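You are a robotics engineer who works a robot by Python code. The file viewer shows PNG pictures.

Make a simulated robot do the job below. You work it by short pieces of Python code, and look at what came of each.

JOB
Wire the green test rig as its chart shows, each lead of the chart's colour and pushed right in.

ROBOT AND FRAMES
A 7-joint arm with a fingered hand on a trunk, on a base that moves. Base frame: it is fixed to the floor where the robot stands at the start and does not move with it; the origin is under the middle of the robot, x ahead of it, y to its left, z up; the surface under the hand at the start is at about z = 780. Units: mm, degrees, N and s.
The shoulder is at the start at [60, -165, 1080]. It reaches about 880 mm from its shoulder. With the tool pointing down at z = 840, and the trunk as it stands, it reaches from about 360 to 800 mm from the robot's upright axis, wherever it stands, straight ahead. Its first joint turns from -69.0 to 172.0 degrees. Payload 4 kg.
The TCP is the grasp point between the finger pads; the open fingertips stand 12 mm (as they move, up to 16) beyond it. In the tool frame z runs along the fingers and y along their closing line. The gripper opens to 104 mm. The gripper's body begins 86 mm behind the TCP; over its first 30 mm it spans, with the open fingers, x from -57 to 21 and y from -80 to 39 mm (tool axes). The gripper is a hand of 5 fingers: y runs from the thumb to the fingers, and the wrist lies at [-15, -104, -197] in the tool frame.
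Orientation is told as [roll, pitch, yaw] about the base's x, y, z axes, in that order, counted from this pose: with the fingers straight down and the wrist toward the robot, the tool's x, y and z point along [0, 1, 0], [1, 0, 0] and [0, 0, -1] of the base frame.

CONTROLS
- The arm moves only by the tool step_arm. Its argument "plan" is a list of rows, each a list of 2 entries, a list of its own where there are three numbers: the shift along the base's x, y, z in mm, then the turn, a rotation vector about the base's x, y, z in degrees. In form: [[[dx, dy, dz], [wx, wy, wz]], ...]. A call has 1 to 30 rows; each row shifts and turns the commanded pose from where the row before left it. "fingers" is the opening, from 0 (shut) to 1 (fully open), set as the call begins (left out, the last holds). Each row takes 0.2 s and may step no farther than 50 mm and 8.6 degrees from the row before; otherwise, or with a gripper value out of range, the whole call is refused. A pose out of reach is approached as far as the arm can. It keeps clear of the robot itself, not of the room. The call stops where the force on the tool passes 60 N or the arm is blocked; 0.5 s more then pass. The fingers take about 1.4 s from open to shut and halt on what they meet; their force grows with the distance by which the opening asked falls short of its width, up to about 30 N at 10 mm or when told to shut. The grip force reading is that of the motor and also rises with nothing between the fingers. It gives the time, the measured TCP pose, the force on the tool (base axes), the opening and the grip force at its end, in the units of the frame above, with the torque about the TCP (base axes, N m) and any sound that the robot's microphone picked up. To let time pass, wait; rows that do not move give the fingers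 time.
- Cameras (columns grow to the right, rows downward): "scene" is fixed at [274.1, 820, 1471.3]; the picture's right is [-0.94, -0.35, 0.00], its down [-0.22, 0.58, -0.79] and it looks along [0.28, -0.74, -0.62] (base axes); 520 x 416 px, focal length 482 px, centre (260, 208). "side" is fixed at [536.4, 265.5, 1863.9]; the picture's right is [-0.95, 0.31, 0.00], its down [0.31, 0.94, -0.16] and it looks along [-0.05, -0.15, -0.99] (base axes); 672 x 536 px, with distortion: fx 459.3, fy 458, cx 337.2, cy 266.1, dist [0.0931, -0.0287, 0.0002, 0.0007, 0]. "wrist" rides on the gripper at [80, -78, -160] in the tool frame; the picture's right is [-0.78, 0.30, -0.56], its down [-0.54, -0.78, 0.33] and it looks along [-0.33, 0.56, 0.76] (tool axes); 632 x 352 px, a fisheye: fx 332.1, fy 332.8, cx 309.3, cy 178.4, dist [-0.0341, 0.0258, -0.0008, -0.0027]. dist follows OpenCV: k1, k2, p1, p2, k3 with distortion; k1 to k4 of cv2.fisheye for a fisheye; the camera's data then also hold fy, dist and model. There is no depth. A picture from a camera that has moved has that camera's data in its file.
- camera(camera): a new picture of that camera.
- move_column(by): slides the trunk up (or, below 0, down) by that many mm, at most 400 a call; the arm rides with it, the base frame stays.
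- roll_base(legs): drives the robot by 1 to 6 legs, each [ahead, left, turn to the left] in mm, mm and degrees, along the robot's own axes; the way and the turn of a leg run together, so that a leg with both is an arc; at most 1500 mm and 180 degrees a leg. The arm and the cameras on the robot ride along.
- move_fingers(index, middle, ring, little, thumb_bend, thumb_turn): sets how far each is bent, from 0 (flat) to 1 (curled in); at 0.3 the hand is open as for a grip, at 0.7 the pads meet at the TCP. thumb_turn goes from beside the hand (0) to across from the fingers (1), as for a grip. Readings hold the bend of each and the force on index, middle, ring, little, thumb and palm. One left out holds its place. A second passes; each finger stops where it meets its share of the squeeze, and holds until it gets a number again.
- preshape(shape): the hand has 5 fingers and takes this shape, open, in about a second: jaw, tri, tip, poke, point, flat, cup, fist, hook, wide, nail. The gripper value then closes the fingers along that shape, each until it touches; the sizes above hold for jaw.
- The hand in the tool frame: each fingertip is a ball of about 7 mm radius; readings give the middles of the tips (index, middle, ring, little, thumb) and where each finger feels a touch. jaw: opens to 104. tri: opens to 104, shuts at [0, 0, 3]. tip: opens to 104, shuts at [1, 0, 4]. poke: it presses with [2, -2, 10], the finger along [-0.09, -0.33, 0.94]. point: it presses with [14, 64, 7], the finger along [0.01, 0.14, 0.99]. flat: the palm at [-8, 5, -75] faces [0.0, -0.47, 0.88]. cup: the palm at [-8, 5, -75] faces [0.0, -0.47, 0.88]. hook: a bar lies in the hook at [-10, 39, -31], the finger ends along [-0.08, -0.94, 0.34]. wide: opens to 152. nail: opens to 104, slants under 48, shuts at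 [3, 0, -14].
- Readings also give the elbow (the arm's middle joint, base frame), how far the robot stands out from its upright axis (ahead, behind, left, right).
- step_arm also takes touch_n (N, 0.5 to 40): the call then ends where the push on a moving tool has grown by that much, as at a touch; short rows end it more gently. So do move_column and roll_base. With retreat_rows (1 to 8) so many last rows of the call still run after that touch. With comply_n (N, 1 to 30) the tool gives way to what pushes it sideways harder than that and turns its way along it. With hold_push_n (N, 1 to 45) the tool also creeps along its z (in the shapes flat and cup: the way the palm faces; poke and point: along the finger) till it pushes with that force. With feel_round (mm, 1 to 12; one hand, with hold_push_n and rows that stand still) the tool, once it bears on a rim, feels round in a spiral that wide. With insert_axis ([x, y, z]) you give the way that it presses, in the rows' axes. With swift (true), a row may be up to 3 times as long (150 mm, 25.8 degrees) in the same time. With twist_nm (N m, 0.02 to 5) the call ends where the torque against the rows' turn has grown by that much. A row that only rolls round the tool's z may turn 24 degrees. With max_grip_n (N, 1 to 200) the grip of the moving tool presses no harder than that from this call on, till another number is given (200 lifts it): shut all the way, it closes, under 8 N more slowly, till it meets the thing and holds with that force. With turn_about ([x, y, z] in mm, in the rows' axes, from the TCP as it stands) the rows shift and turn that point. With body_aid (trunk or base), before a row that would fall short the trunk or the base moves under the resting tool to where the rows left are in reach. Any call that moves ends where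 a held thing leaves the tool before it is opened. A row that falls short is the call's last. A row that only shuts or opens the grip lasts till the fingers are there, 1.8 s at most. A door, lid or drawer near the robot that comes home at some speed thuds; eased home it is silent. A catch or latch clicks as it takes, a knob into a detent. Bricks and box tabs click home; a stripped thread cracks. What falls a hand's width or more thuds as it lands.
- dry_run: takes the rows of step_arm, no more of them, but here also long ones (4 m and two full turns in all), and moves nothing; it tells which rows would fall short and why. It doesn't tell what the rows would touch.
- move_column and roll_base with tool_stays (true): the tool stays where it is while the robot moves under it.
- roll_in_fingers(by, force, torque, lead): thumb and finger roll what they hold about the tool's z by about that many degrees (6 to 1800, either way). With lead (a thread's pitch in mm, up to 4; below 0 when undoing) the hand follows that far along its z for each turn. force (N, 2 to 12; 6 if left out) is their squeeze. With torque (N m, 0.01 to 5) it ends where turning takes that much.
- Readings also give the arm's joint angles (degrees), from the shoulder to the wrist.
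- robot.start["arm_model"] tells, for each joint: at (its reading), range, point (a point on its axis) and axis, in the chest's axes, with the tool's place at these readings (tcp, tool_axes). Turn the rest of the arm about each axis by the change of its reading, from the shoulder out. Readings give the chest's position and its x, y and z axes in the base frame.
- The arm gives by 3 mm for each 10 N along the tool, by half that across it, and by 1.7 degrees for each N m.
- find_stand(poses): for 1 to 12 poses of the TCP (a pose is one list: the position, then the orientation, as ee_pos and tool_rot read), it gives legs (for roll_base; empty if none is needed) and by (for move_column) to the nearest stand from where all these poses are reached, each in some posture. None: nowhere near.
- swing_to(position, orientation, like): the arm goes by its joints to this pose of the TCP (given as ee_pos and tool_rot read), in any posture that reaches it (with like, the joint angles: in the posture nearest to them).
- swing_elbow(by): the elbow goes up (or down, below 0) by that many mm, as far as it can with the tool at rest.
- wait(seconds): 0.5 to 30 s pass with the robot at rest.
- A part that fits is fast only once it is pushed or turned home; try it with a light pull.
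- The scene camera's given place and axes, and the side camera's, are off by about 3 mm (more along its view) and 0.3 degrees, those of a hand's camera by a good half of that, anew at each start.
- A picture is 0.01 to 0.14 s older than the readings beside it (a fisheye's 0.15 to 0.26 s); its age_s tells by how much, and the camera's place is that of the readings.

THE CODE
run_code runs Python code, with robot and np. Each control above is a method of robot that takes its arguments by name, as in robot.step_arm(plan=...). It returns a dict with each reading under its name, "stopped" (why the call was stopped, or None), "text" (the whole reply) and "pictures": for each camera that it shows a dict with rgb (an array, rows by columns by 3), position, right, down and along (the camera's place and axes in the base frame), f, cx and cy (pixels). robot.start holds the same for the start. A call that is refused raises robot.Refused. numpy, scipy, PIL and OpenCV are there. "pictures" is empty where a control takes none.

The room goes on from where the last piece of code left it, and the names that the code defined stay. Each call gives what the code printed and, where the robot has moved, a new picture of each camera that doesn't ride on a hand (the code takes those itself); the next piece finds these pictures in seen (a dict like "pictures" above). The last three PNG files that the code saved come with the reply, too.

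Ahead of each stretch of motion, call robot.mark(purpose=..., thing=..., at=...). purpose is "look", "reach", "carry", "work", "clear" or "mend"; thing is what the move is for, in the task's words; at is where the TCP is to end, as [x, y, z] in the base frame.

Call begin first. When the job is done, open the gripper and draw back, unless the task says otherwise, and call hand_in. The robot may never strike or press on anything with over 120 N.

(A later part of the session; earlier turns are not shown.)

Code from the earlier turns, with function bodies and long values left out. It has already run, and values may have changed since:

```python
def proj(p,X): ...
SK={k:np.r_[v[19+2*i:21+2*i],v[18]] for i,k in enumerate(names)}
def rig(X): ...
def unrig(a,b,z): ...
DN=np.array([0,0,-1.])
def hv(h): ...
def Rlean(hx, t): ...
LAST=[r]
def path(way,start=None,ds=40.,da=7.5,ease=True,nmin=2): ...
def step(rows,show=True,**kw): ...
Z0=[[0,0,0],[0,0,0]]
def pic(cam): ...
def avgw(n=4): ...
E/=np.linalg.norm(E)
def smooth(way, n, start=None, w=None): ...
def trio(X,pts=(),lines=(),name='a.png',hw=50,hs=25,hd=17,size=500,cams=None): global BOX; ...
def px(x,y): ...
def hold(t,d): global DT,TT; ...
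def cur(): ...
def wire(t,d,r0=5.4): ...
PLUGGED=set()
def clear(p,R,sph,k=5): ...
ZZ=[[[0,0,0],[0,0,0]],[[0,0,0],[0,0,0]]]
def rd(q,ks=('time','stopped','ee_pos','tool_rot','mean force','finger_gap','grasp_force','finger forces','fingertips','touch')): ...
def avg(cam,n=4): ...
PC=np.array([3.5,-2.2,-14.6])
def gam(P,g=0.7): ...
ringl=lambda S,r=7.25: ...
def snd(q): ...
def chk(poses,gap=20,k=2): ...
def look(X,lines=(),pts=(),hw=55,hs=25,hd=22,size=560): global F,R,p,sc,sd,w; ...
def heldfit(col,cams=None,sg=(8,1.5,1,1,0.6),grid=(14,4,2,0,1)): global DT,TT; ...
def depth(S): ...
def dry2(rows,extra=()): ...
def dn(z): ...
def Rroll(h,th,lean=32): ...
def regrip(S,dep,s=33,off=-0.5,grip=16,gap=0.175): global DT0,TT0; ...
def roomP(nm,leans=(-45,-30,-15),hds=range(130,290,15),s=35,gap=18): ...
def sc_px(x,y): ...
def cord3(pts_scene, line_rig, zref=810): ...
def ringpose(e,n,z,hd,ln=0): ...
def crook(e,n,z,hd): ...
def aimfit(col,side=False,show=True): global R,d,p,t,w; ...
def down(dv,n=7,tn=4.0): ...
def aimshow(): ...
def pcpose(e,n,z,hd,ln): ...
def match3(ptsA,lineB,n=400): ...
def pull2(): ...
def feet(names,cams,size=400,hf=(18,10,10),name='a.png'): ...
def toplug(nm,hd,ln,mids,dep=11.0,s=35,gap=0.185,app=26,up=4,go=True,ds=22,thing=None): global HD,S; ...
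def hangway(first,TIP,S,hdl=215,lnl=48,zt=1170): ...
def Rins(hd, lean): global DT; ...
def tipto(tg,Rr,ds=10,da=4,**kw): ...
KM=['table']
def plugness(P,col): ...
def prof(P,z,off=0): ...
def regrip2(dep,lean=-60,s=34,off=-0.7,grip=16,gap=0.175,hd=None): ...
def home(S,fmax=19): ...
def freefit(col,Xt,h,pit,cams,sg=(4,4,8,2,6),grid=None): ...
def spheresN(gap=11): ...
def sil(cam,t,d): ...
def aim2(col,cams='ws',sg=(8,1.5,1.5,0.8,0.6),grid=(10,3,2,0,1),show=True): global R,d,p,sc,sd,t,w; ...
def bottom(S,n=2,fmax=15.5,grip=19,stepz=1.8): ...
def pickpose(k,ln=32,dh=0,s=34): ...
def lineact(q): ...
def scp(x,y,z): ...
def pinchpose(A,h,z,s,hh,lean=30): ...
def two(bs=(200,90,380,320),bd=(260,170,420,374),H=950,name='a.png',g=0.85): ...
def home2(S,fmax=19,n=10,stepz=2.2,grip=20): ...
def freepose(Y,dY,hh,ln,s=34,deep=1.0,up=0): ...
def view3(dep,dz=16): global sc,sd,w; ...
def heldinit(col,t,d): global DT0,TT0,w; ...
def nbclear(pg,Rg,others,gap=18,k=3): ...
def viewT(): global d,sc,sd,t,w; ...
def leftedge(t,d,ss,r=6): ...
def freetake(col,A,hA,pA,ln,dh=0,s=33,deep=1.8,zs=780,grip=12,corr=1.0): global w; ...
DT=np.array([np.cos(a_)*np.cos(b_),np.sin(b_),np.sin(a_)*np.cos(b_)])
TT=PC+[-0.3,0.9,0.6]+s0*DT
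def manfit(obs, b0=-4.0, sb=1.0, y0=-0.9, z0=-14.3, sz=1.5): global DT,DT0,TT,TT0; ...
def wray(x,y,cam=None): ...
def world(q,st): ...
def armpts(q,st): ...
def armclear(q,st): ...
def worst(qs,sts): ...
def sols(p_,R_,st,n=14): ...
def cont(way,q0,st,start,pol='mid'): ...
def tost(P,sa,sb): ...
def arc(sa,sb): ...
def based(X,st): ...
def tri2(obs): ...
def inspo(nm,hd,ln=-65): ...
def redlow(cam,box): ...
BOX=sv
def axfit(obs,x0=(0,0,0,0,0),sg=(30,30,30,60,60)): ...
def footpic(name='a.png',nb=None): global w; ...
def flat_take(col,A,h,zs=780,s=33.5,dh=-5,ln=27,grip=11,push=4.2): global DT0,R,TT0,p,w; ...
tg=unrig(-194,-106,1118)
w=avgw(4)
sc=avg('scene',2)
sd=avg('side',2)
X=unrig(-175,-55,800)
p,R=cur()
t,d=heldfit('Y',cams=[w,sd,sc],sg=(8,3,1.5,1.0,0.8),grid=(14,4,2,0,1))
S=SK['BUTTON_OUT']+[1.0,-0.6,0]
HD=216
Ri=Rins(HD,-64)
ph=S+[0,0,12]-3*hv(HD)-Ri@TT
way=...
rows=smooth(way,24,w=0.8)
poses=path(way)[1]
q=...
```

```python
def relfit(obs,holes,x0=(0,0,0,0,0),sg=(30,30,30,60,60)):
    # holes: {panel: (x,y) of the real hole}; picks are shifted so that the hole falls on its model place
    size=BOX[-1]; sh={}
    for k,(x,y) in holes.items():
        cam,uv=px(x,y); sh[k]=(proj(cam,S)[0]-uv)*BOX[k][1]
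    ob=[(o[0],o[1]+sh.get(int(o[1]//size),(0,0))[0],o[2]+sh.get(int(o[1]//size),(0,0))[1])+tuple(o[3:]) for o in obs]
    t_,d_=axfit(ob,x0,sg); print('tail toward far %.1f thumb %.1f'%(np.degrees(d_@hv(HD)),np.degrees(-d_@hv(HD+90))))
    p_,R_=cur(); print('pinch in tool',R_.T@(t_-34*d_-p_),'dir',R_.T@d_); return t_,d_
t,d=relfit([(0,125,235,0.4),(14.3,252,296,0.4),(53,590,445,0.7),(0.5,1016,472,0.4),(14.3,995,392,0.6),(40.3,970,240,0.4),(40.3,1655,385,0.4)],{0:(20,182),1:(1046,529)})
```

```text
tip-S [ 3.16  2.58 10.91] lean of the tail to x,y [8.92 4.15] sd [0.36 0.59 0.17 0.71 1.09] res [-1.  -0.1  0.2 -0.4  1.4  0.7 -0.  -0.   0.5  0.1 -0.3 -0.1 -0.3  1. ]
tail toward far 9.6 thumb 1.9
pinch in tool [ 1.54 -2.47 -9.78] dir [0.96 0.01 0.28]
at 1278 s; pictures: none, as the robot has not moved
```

```python
hold(t,d); Rr=Rins(HD,-70); print(clear(S-[0,0,8]-Rr@TT,Rr,spheresN(5),3),np.degrees(np.arccos(-(Rr@DT)[2])))
q=tipto(S+[0,0,4],Rr,ds=4,da=2.5); rd(q,('time','stopped','mean force','finger_gap','finger forces','touch'))
p,R=cur(); t=p+R@TT; d=R@DT; w=avgw(10); sc=avg('scene',14); sd=avg('side',8); print(t-S)
trio(S+[0,0,12],lines=wire(t,d,6)+[ringl(S)],pts=[S],hw=34,hs=17,hd=13,size=660,cams=(gam(w,0.85),gam(sc,0.65),gam(sd,0.75)),name='b.png')
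trio(S+[0,0,12],hw=34,hs=17,hd=13,size=660,cams=(gam(w,0.85),gam(sc,0.65),gam(sd,0.75)))
```

```text
[(18.5, 'cam', 'table'), (18.6, 'ttip', 'BUTTON'), (18.6, 'itip', 'BUTTON_IN')] 3.605285774009043
time 1279.5; stopped None; mean force [0.24, 0.1, -0.24]; finger_gap 5.5; finger forces [4.1, 0.1, 0.1, 0.1, 4.0, 0.1]; touch [[3.8, 4.3, -12.3], None, None, None, [2.8, -7.3, -12.4]]
[-0.17 -0.53  3.16]
at 1280 s; pictures: scene, side, b.png, a.png
```

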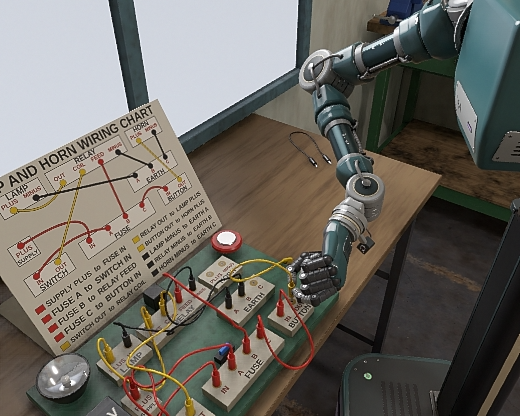

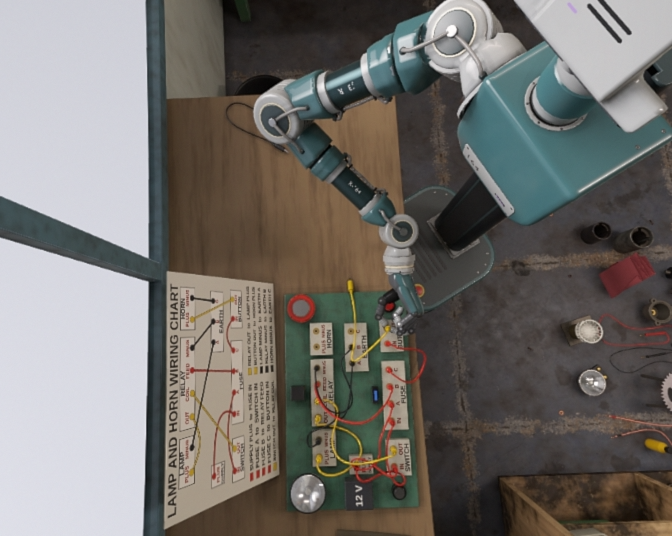

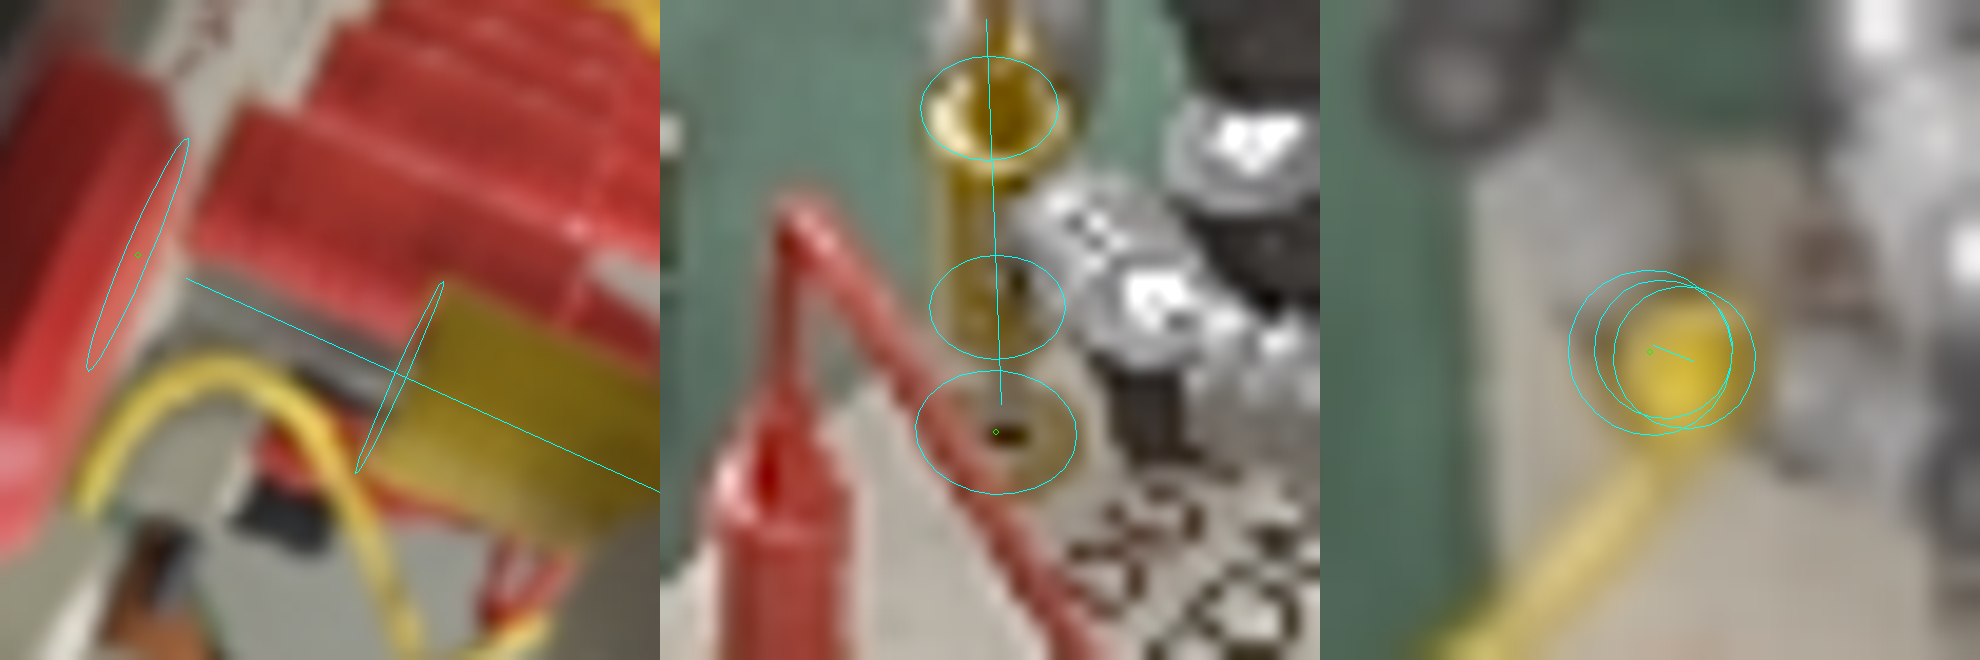

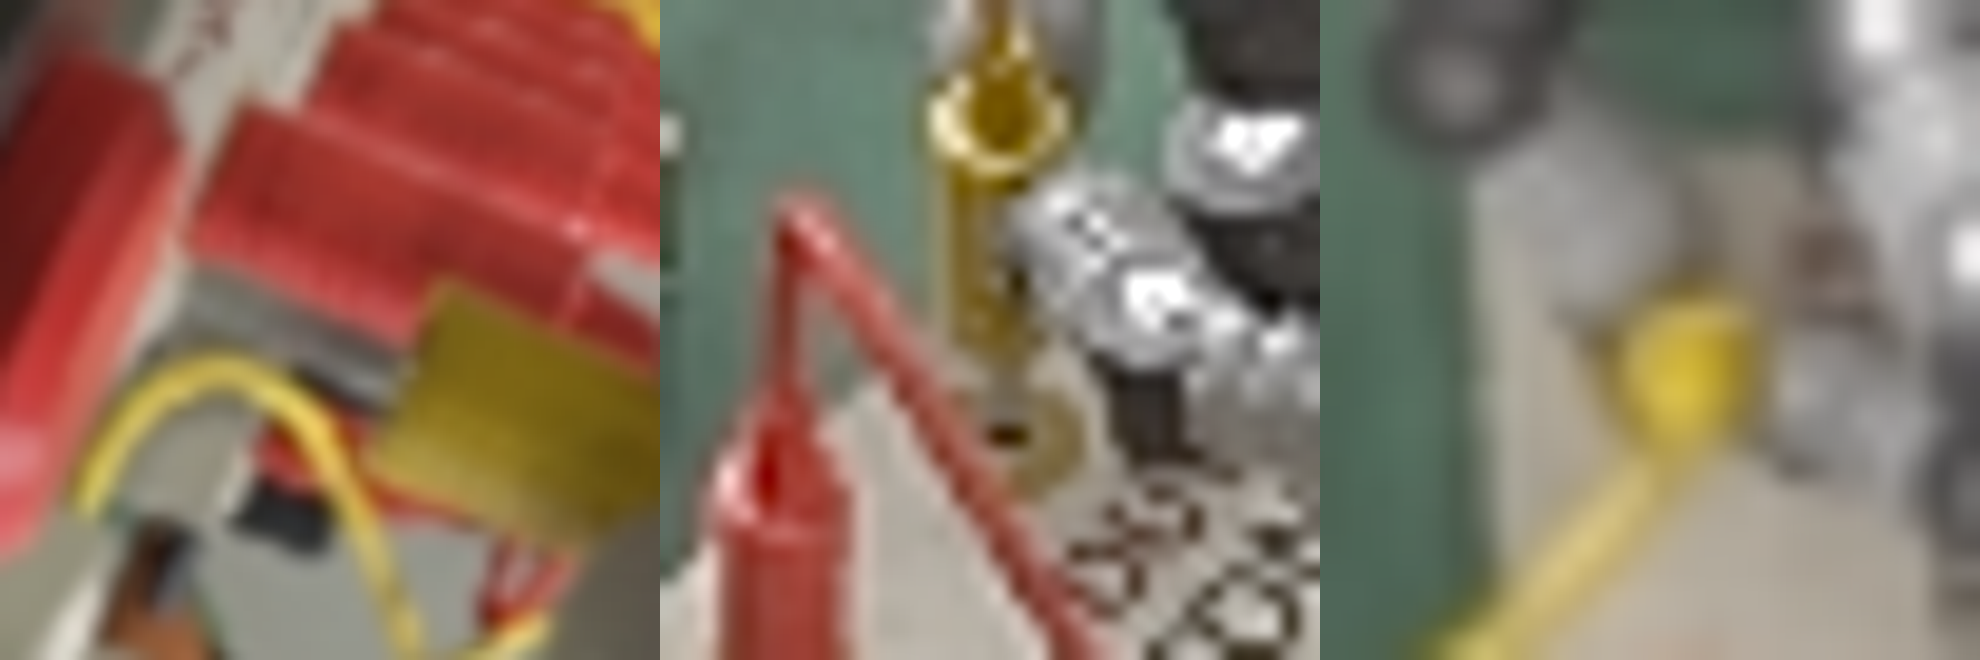

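```python
robot.mark(purpose='work',thing='yellow plug into BUTTON OUT',at=(p-[0,0,17]).tolist())
rows=[[[-0.1,0.2,-1],[0,0,0]]]+dn(1.0)*9
q=step(rows,touch_n=2.6,show=False); print(q['stopped']); rd(q,('wrist_force','wrist_torque','finger_gap','finger forces','touch')); print('depth',depth(S))
p,R=cur(); t=p+R@TT; d=R@DT; w=avgw(8); sc=avg('scene',12); sd=avg('side',8); print(t-S)
trio(S+[0,0,12],lines=wire(t,d,6)+[ringl(S)],pts=[S],hw=34,hs=17,hd=13,size=660,cams=(gam(w,0.85),gam(sc,0.65),gam(sd,0.75)))
```

```text
stopped in row 10: the force on the tool changed by as much as was asked; the commanded pose now lies on the row's line, as far along as the tool got
wrist_force [-0.9, 0.0, 0.4]; wrist_torque [-0.03, -0.01, 0.01]; finger_gap 5.4; finger forces [5.5, 0.0, 0.1, 0.0, 5.3, 0.1]; touch [[1.3, 4.0, -11.6], None, None, None, [3.3, -7.5, -11.4]]
depth 4.30401378829572
[ 0.1   0.21 -4.3 ]
at 1282 s; pictures: scene, side, a.png
```

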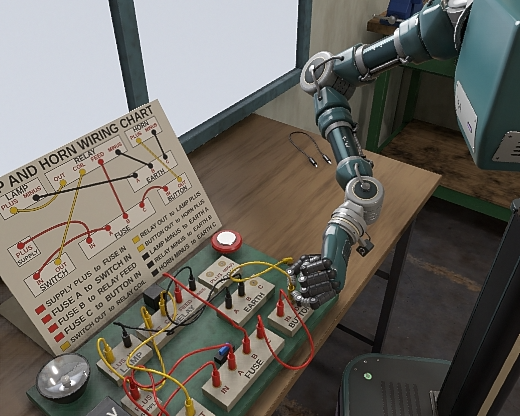

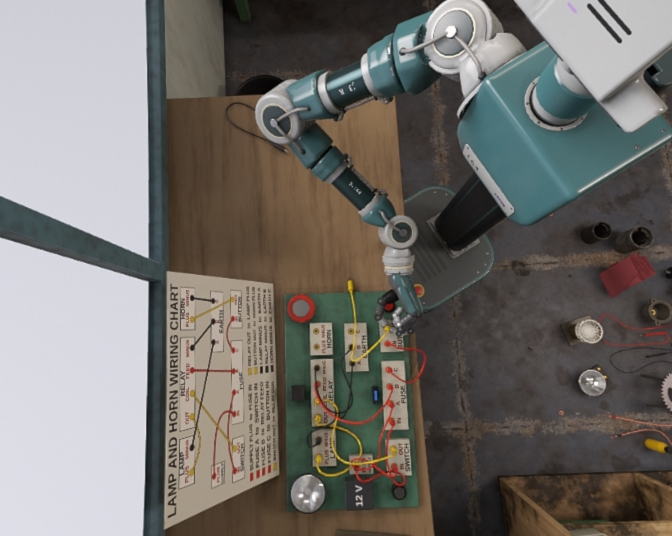

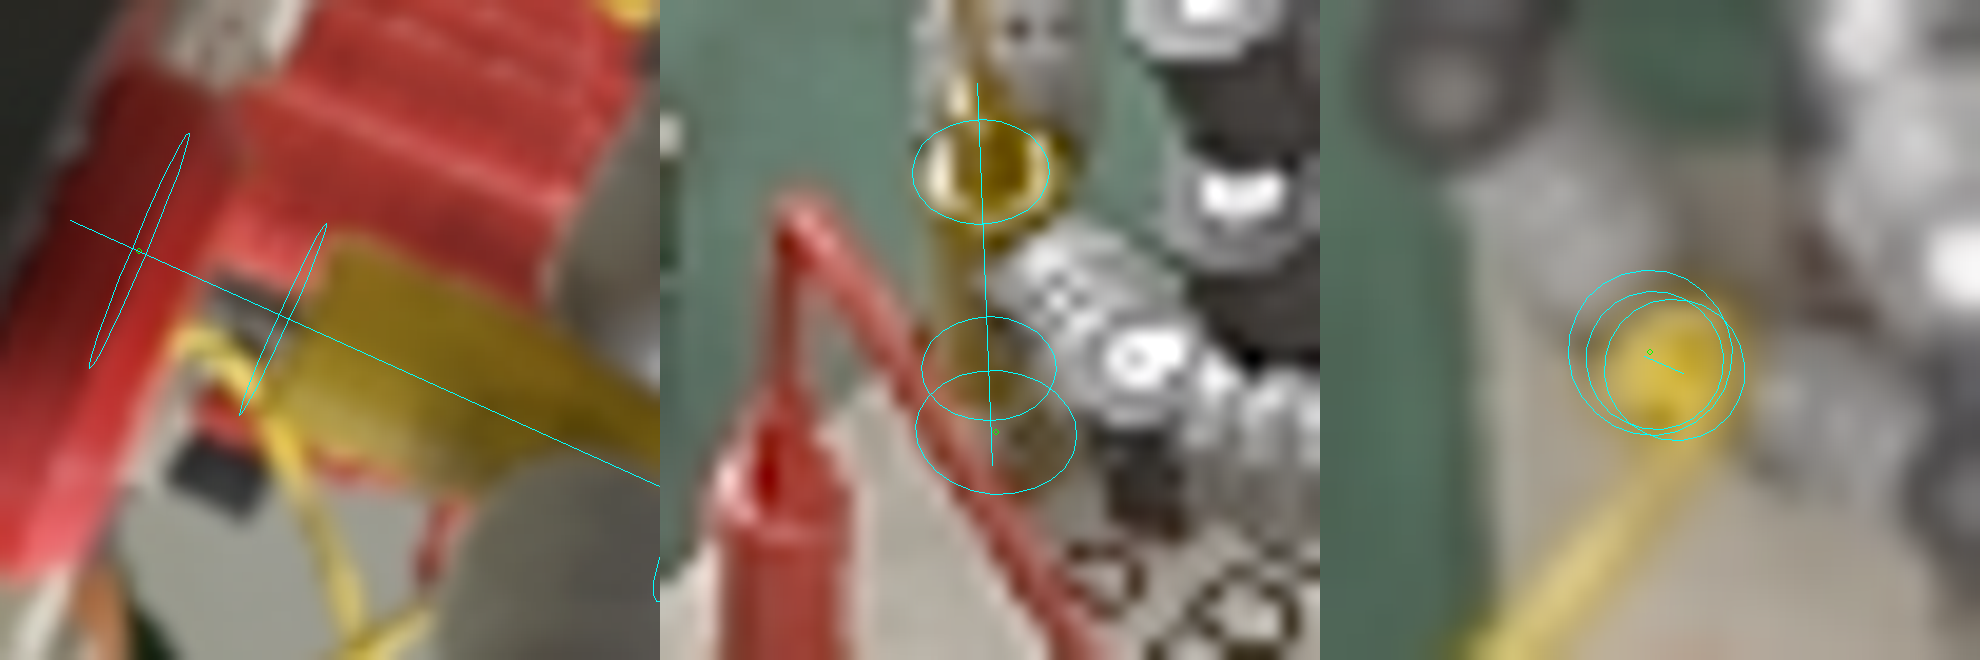

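```python
far=-hv(HD); hold(S-[0,0,3.4],DN)
q=step([[(-0.6*far+[0,0,-0.8]).tolist(),[0,0,0]]]*2+ZZ,show=False,max_grip_n=16); lineact(q); print(q['finger forces'],q.get('touch'))
for i in range(4):
    if q['finger_gap']<4.4 or q['mean force'][2]>6.5 or depth(S)>8.5: break
    q=step([[(0.2*far+[0,0,-1.8]).tolist(),[0,0,0]]]+ZZ,show=False); lineact(q); print(q['finger forces'],q.get('touch'))
p,R=cur(); w=avgw(8); sc=avg('scene',8); sd=avg('side',6); dep=depth(S)
trio(S+[0,0,16],pts=[S],lines=wire(S-[0,0,dep],DN,6),hw=50,hs=20,hd=14,size=660,cams=(gam(w,0.85),gam(sc,0.65),gam(sd,0.75)))
```

```text
F [0.34, -0.22, 2.5] gap 5.5 line near 6.8 index -15.3 | pinch near -0.9 index 1.9 up 27.8 | depth 4.2 []
[12.4, 0.0, 0.1, 0.1, 13.2, 0.0] [[1.3, 4.1, -9.9], None, None, None, [4.1, -6.8, -10.0]]
F [0.8, -0.38, 4.42] gap 5.5 line near -2.2 index 3.7 | pinch near -0.5 index 2.1 up 27.5 | depth 4.0 []
[12.7, 0.1, 0.0, 0.0, 13.4, 0.0] [[1.3, 4.1, -9.6], None, None, None, [4.8, -6.1, -9.6]]
F [0.52, -0.69, 4.52] gap 5.5 line near 8.0 index 4.0 | pinch near -0.6 index 1.0 up 24.6 | depth 7.6 []
[12.7, 0.0, 0.0, 0.0, 13.4, 0.0] [[1.0, 4.0, -9.9], None, None, None, [4.0, -6.9, -9.7]]
F [0.07, -0.96, 5.4] gap 5.5 line near -2.6 index 0.6 | pinch near -0.7 index 2.0 up 23.7 | depth 8.3 []
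[14.0, 0.0, 0.0, 0.0, 14.0, 0.0] [[2.2, 5.2, -10.7], None, None, None, [3.4, -6.9, -10.2]]
F [-0.65, -1.45, 7.76] gap 5.2 line near -5.3 index -0.3 | pinch near -0.8 index 1.3 up 23.2 | depth 9.0 []
[15.0, 0.1, 0.0, 0.0, 14.7, 0.1] [[1.3, 3.7, -10.0], None, None, None, [4.1, -6.6, -11.1]]
at 1286 s; pictures: scene, side, a.png
```

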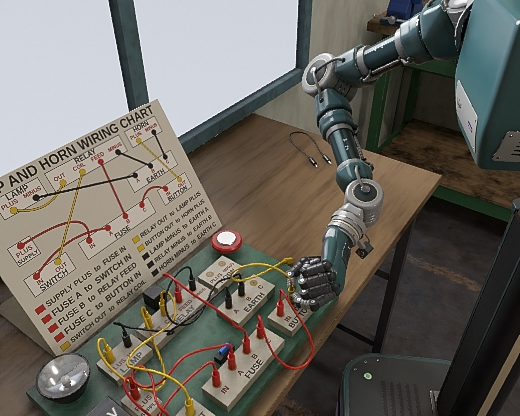

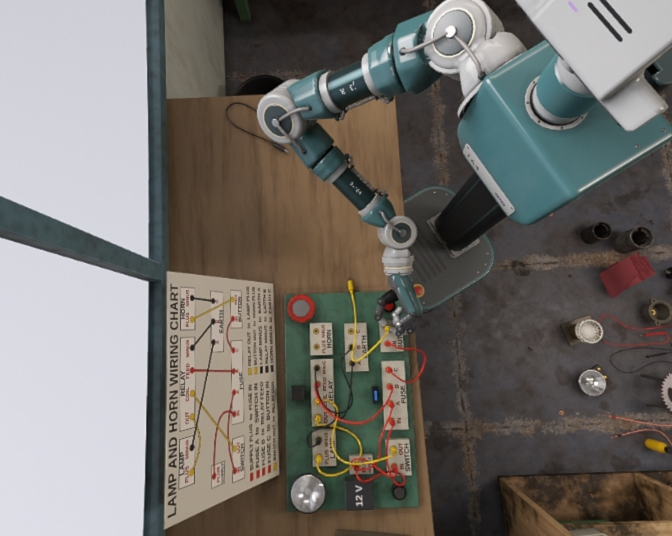

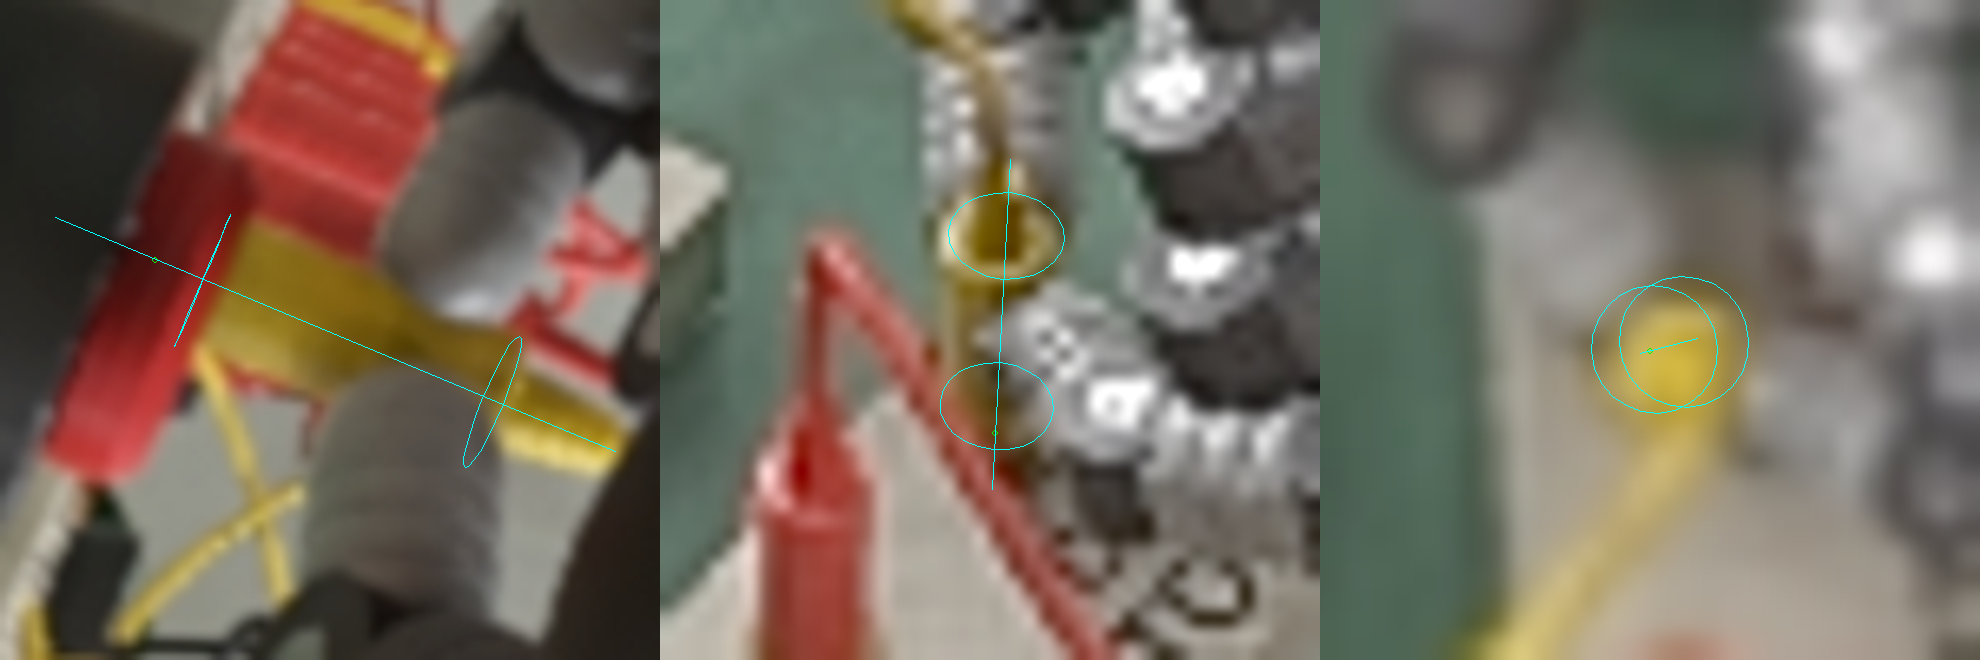

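```python
p,R=cur(); cl=clear(p-[0,0,10],R,spheresN(5),8); print(cl)
def lightpull():
    f=LAST[0]['mean force'][2]; q=step([[[0,0,(f+0.3)/1.75/4],[0,0,0]]]*4+ZZ,show=False); print('eased',q['mean force'])
    for i in range(4):
        if q['mean force'][2]<-1.8: break
        q=step([[[0,0,min(2.5,(q['mean force'][2]+2.6)/2.0)],[0,0,0]]]+ZZ,show=False); print('pull',q['mean force'],snd(q))
    return q
if min([c[0] for c in cl if c[2]=='button']+[99])>4 and cl[0][0]>2:
    r=home2(S,grip=19,n=12); print(r); rd(LAST[0],('mean force','finger_gap','finger forces','touch'))
    if r=='home': lightpull()
    view3(13.4,14)
```

```text
[(5.8, 'cam', 'table'), (6.6, 'ttip', 'BUTTON'), (7.0, 'itip', 'BUTTON'), (7.3, 'iDIP', 'BUTTON'), (10.1, 'tIP', 'BUTTON'), (10.7, 'tP1', 'button'), (12.1, 'iPIP', 'BUTTON'), (12.9, 'tMCP', 'button')]
F [0.18, -2.12, 10.06] gap 5.2 line near -5.1 index 2.0 | pinch near 0.2 index 2.1 up 22.6 | depth 10.0 []
F [0.06, -1.52, 11.36] gap 5.2 line near -0.7 index 5.5 | pinch near -1.2 index 2.3 up 22.5 | depth 10.8 []
F [-0.49, -0.59, 10.57] gap 5.2 line near -3.9 index 3.5 | pinch near -0.0 index 1.0 up 18.5 | depth 14.2 []
F [-0.45, -0.35, 10.49] gap 5.2 line near 0.7 index 4.5 | pinch near -0.3 index 2.0 up 14.9 | depth 16.7 [('heard', 'snap')]
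F [-0.77, -1.13, 14.85] gap 5.4 line near -3.4 index 0.9 | pinch near -0.6 index 1.4 up 14.3 | depth 18.0 []
home
mean force [-0.77, -1.13, 14.85]; finger_gap 5.4; finger forces [18.9, 0.0, 0.0, 0.0, 18.2, 0.0]; touch [[3.2, 4.3, -10.6], None, None, None, [2.1, -5.4, -10.9]]
eased [-0.49, 2.85, -3.41]
at 1291 s; pictures: scene, side, a.png
```

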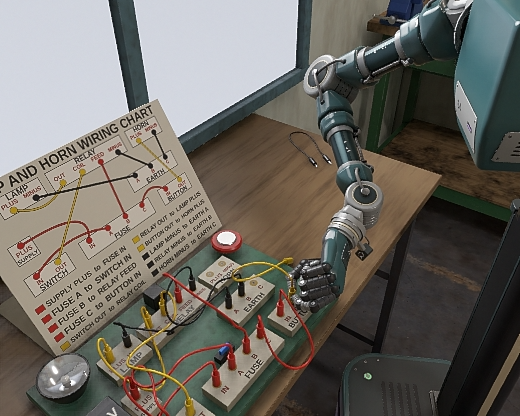

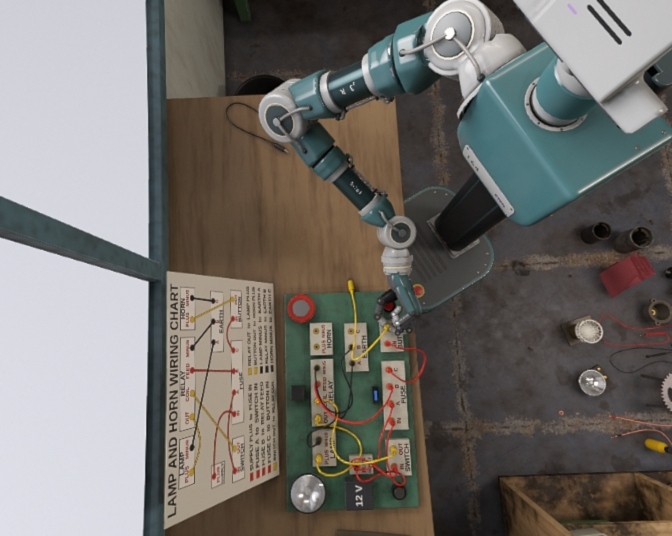

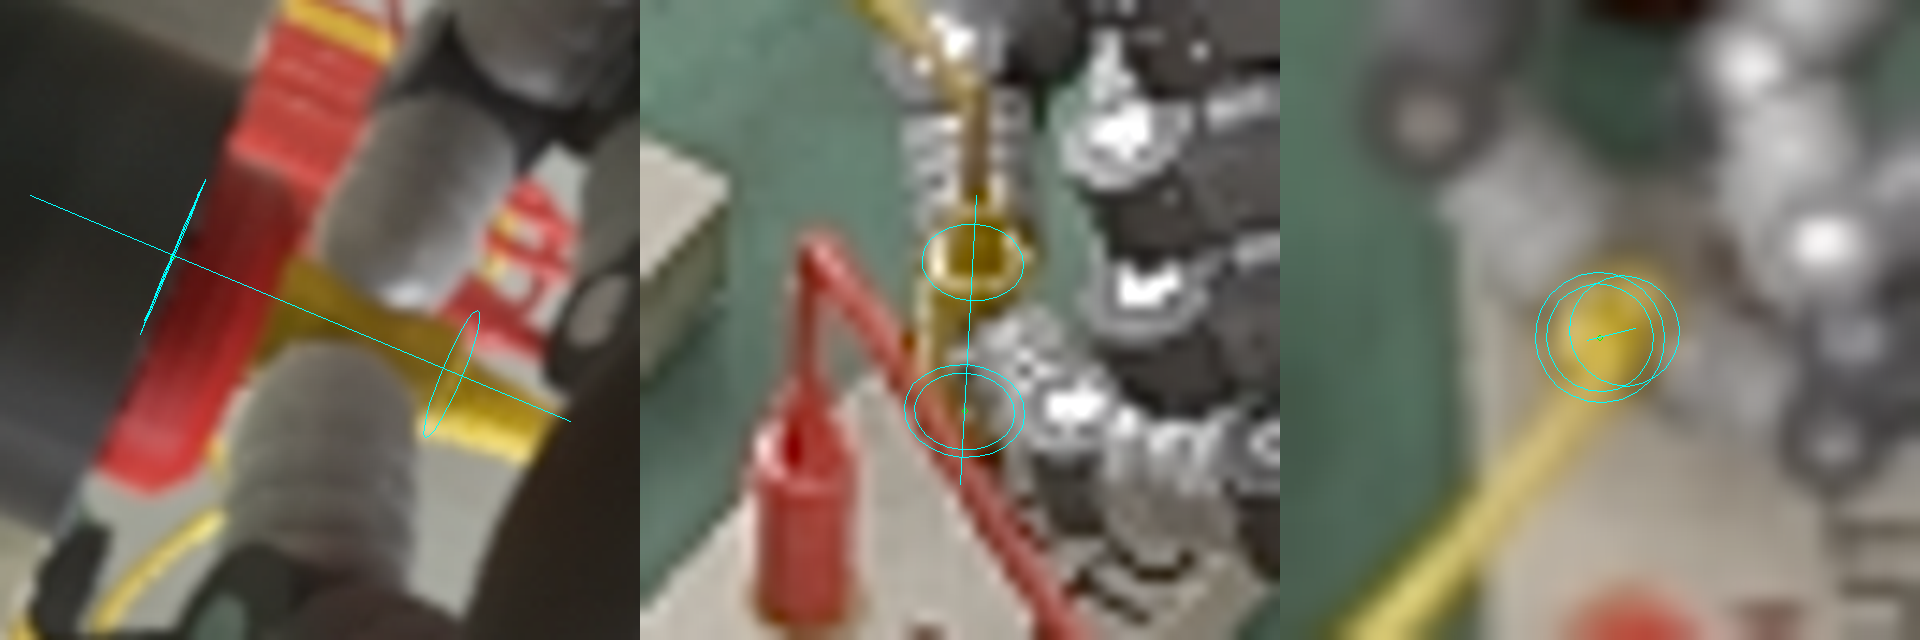

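```python
PLUGGED.add('BUTTON_OUT'); sc=avg('scene',12); sd=avg('side',12)
two(bs=(195,230,320,335),bd=(300,270,410,385),H=900,g=0.75)
X=unrig(-100,-80,795); trio(X,hw=30,hs=25,hd=22,size=660,cams=(gam(sc,0.7),gam(sd,0.75)),name='b.png')
```

```text
at 1291 s; pictures: a.png, b.png
```

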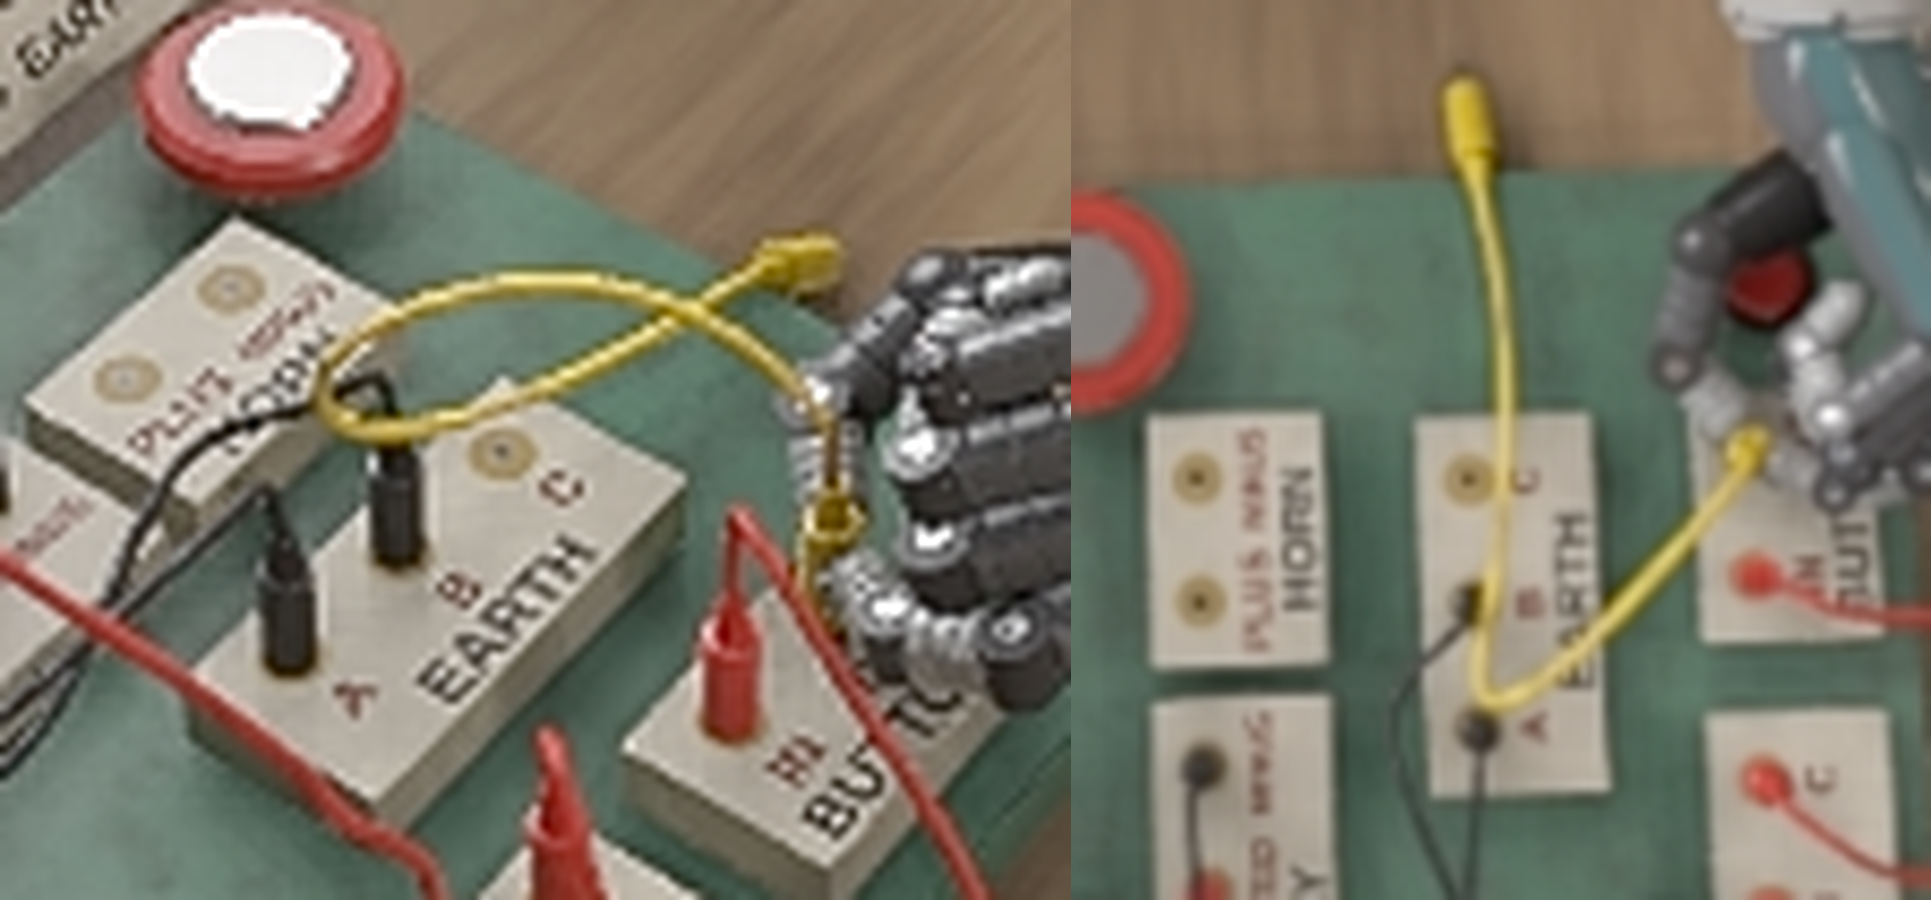

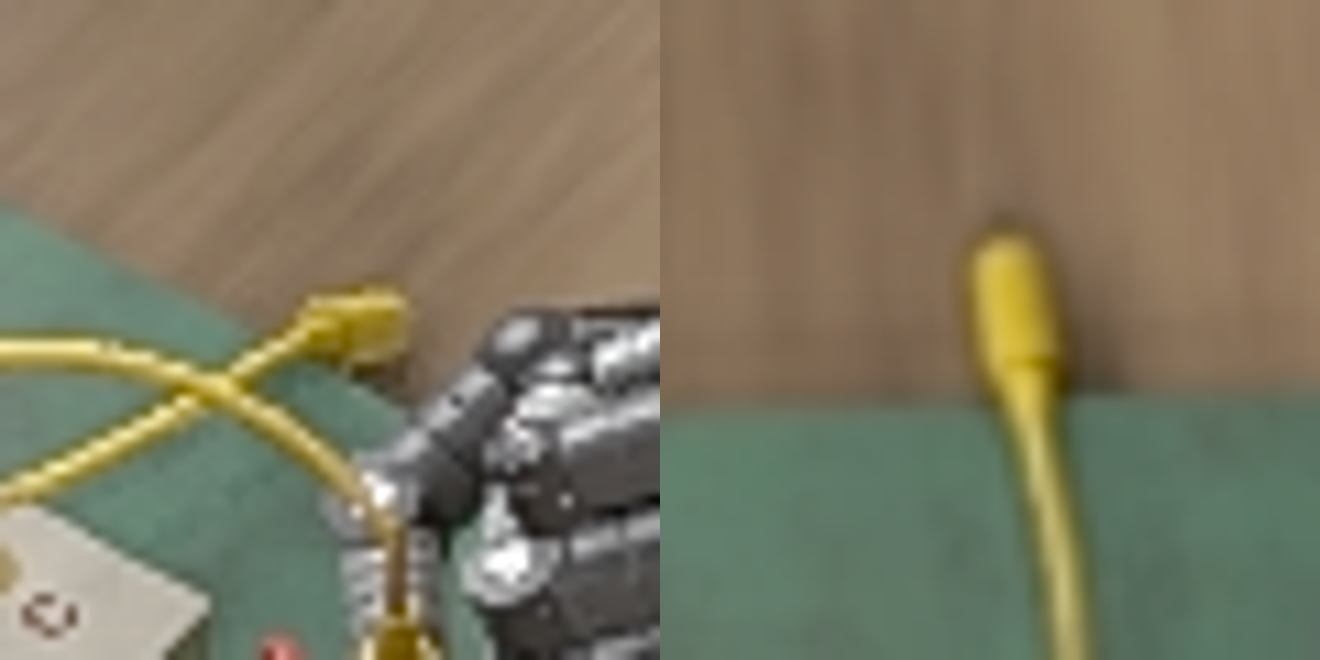

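```python
ob=[(14.3,px(385,317)),(53,px(297,333)),(14.3,px(1007,255)),(53,px(1030,415))]
Xr=tri2([ob[0][1],ob[2][1]]); Xl=tri2([ob[1][1],ob[3][1]]); dd=Xr-Xl; print(rig(Xr),rig(Xl),np.linalg.norm(dd)); dd/=np.linalg.norm(dd)
hA=np.degrees(np.arctan2(dd[1],dd[0]))%360; pA=np.degrees(np.arcsin(-dd[2])); print(hA,pA)
KM[0]='table'; A,dA,hA,pA=freefit('Y',Xr+14.3*dd,hA,pA,[sc,sd],grid=(3,3,4,2,6)); print(rig(A),hA,pA)
trio(A-26*dA,lines=wire(A,dA,6),hw=24,hs=20,hd=22,size=660,cams=(gam(sc,0.7),gam(sd,0.75)))
for ln in (-8,-3,3): print('pick',ln,clear(*freepose(A,dA,hA,ln,s=33,deep=1.5),spheresN(18),3))
for ln in (-56,-62,-68):
    print(ln,[(hd,clear(SK['HORN_PLUS']+[0,0,15]-Rlean(hd,ln)@PC,Rlean(hd,ln),spheresN(7),1)[0]) for hd in (205,215,225,235,245,255)])
```

```text
[-114.52  -81.78  788.67] [-83.25 -83.75 810.31] 38.08226462012122
257.30037432922614 34.63828016188203
edges [26, 22] rms 0.43 x [-2.15 -0.34  0.83 -2.34  8.78] sd [1.09 0.41 3.43 1.11 1.78] bias [-0.31 -0.59]
[-121.48  -80.72  774.99] 258.1278523357544 43.42307132002521
pick -8 [(-2.2, 'tIP', 'board'), (-0.1, 'ttip', 'board'), (3.2, 'itip', 'board')]
pick -3 [(-2.7, 'tIP', 'board'), (-0.1, 'ttip', 'board'), (3.3, 'itip', 'board')]
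pick 3 [(-3.4, 'tIP', 'board'), (-0.1, 'ttip', 'board'), (3.4, 'iDIP', 'board')]
-56 [(205, (7.8, 'ttip', 'HORN')), (215, (7.8, 'ttip', 'HORN')), (225, (7.8, 'ttip', 'HORN')), (235, (7.8, 'ttip', 'HORN')), (245, (7.8, 'ttip', 'HORN')), (255, (7.8, 'ttip', 'HORN'))]
-62 [(205, (7.2, 'iP1', 'EARTH_B')), (215, (7.8, 'ttip', 'HORN')), (225, (7.8, 'ttip', 'HORN')), (235, (7.8, 'ttip', 'HORN')), (245, (7.8, 'ttip', 'HORN')), (255, (2.6, 'drum', 'chart'))]
-68 [(205, (6.1, 'iP1', 'EARTH_B')), (215, (7.8, 'ttip', 'HORN')), (225, (7.8, 'ttip', 'HORN')), (235, (7.8, 'ttip', 'HORN')), (245, (7.8, 'ttip', 'HORN')), (255, (7.8, 'ttip', 'HORN'))]
at 1291 s; pictures: a.png
```

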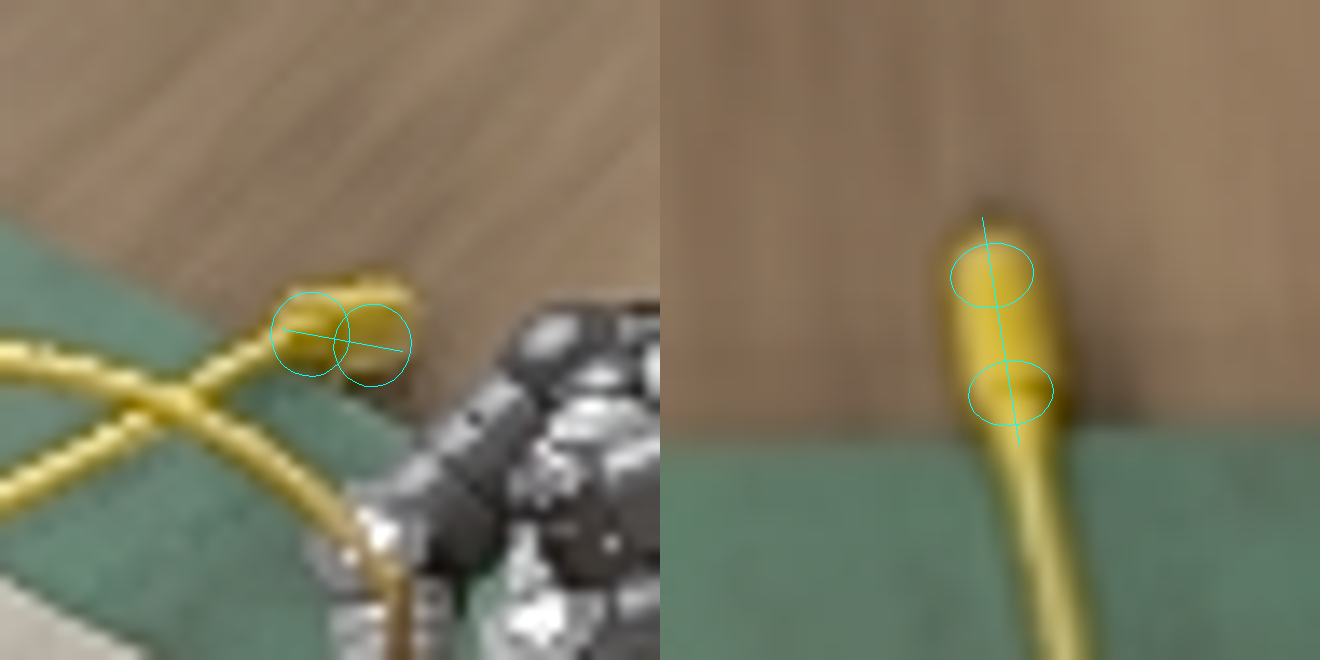

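```python
hA,pA=258.0,34.0; dA=hv(hA)*np.cos(np.radians(pA))+DN*np.sin(np.radians(pA)); A=unrig(-126.3,-81,781.8)
gp=freepose(A,dA,hA-3,-5,s=33,deep=1.3); print(clear(*gp,spheresN(18),3))
p,R=cur(); p1=p+17*hv(HD)+[0,0,24]; R1=Rlean(HD,-64)
way=[(p1+10*hv(HD)+[0,0,22],Rlean(222,-54)),pcpose(-75,-130,898,240,-28),(gp[0]+[0,0,50]-6*E,gp[1]),(gp[0]+[0,0,20]-2*E,gp[1])]
rows1=smooth([(p+9*hv(HD)+[0,0,8],R),(p1,R1)],4,w=0.7); rows2,poses=path(way,start=(p1,R1),ds=28,da=7.6); chk(poses,18); print(len(rows2))
if dry2(rows1+rows2,dn(20)):
    robot.mark(purpose='clear',thing='yellow plug in BUTTON OUT',at=p1.tolist())
    q=step([[[0,0,-0.8],[0,0,0]],Z0],fingers=0.175,show=False)
    q=step(rows1,show=False); footpic('b.png',nb=SK['BUTTON_IN']+[1.2,-0.7,0])
    robot.mark(purpose='reach',thing='second plug of the yellow lead',at=gp[0].tolist())
    q=step(rows2+ZZ,show=False); rd(q,('time','stopped','ee_pos','mean force','finger_gap','joint angles'))
    w=avgw(6); A2,dA2,hA2,pA2=freefit('Y',A,hA,pA,[w],sg=(3,3,5,0.7,3),grid=(4,3,4,0,4)); print(rig(A2),hA2,pA2)
    look(A2-24*dA2,lines=wire(A2,dA2,6),hw=70,hs=34,hd=34,size=560)
```

```text
[(1.8, 'tIP', 'board'), (2.5, 'ttip', 'board'), (4.1, 'itip', 'board')]
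least clearance [((11.1, 'itip', 'BUTTON_OUT'), 0), ((13.6, 'ttip', 'board'), 11), ((16.7, 'itip', 'BUTTON_OUT'), 1)]
11
camera [-103.37 -171.88   38.93]
time 1297.2; stopped None; ee_pos [467.6, 164.3, 803.9]; mean force [0.2, 0.43, 0.19]; finger_gap 18.1; joint angles [98.5, 9.8, -145.0, 96.4, -20.0, 37.2, 53.0]
edges [21] rms 0.40 x [-2.39 -1.79 -0.82  0.05  0.63] sd [0.4  0.3  1.42 0.69 2.7 ] bias [-0.16]
[-123.64  -79.72  781.6 ] 257.183818516049 34.62572469463941
at 1297 s; pictures: scene, side, b.png, a.png
```

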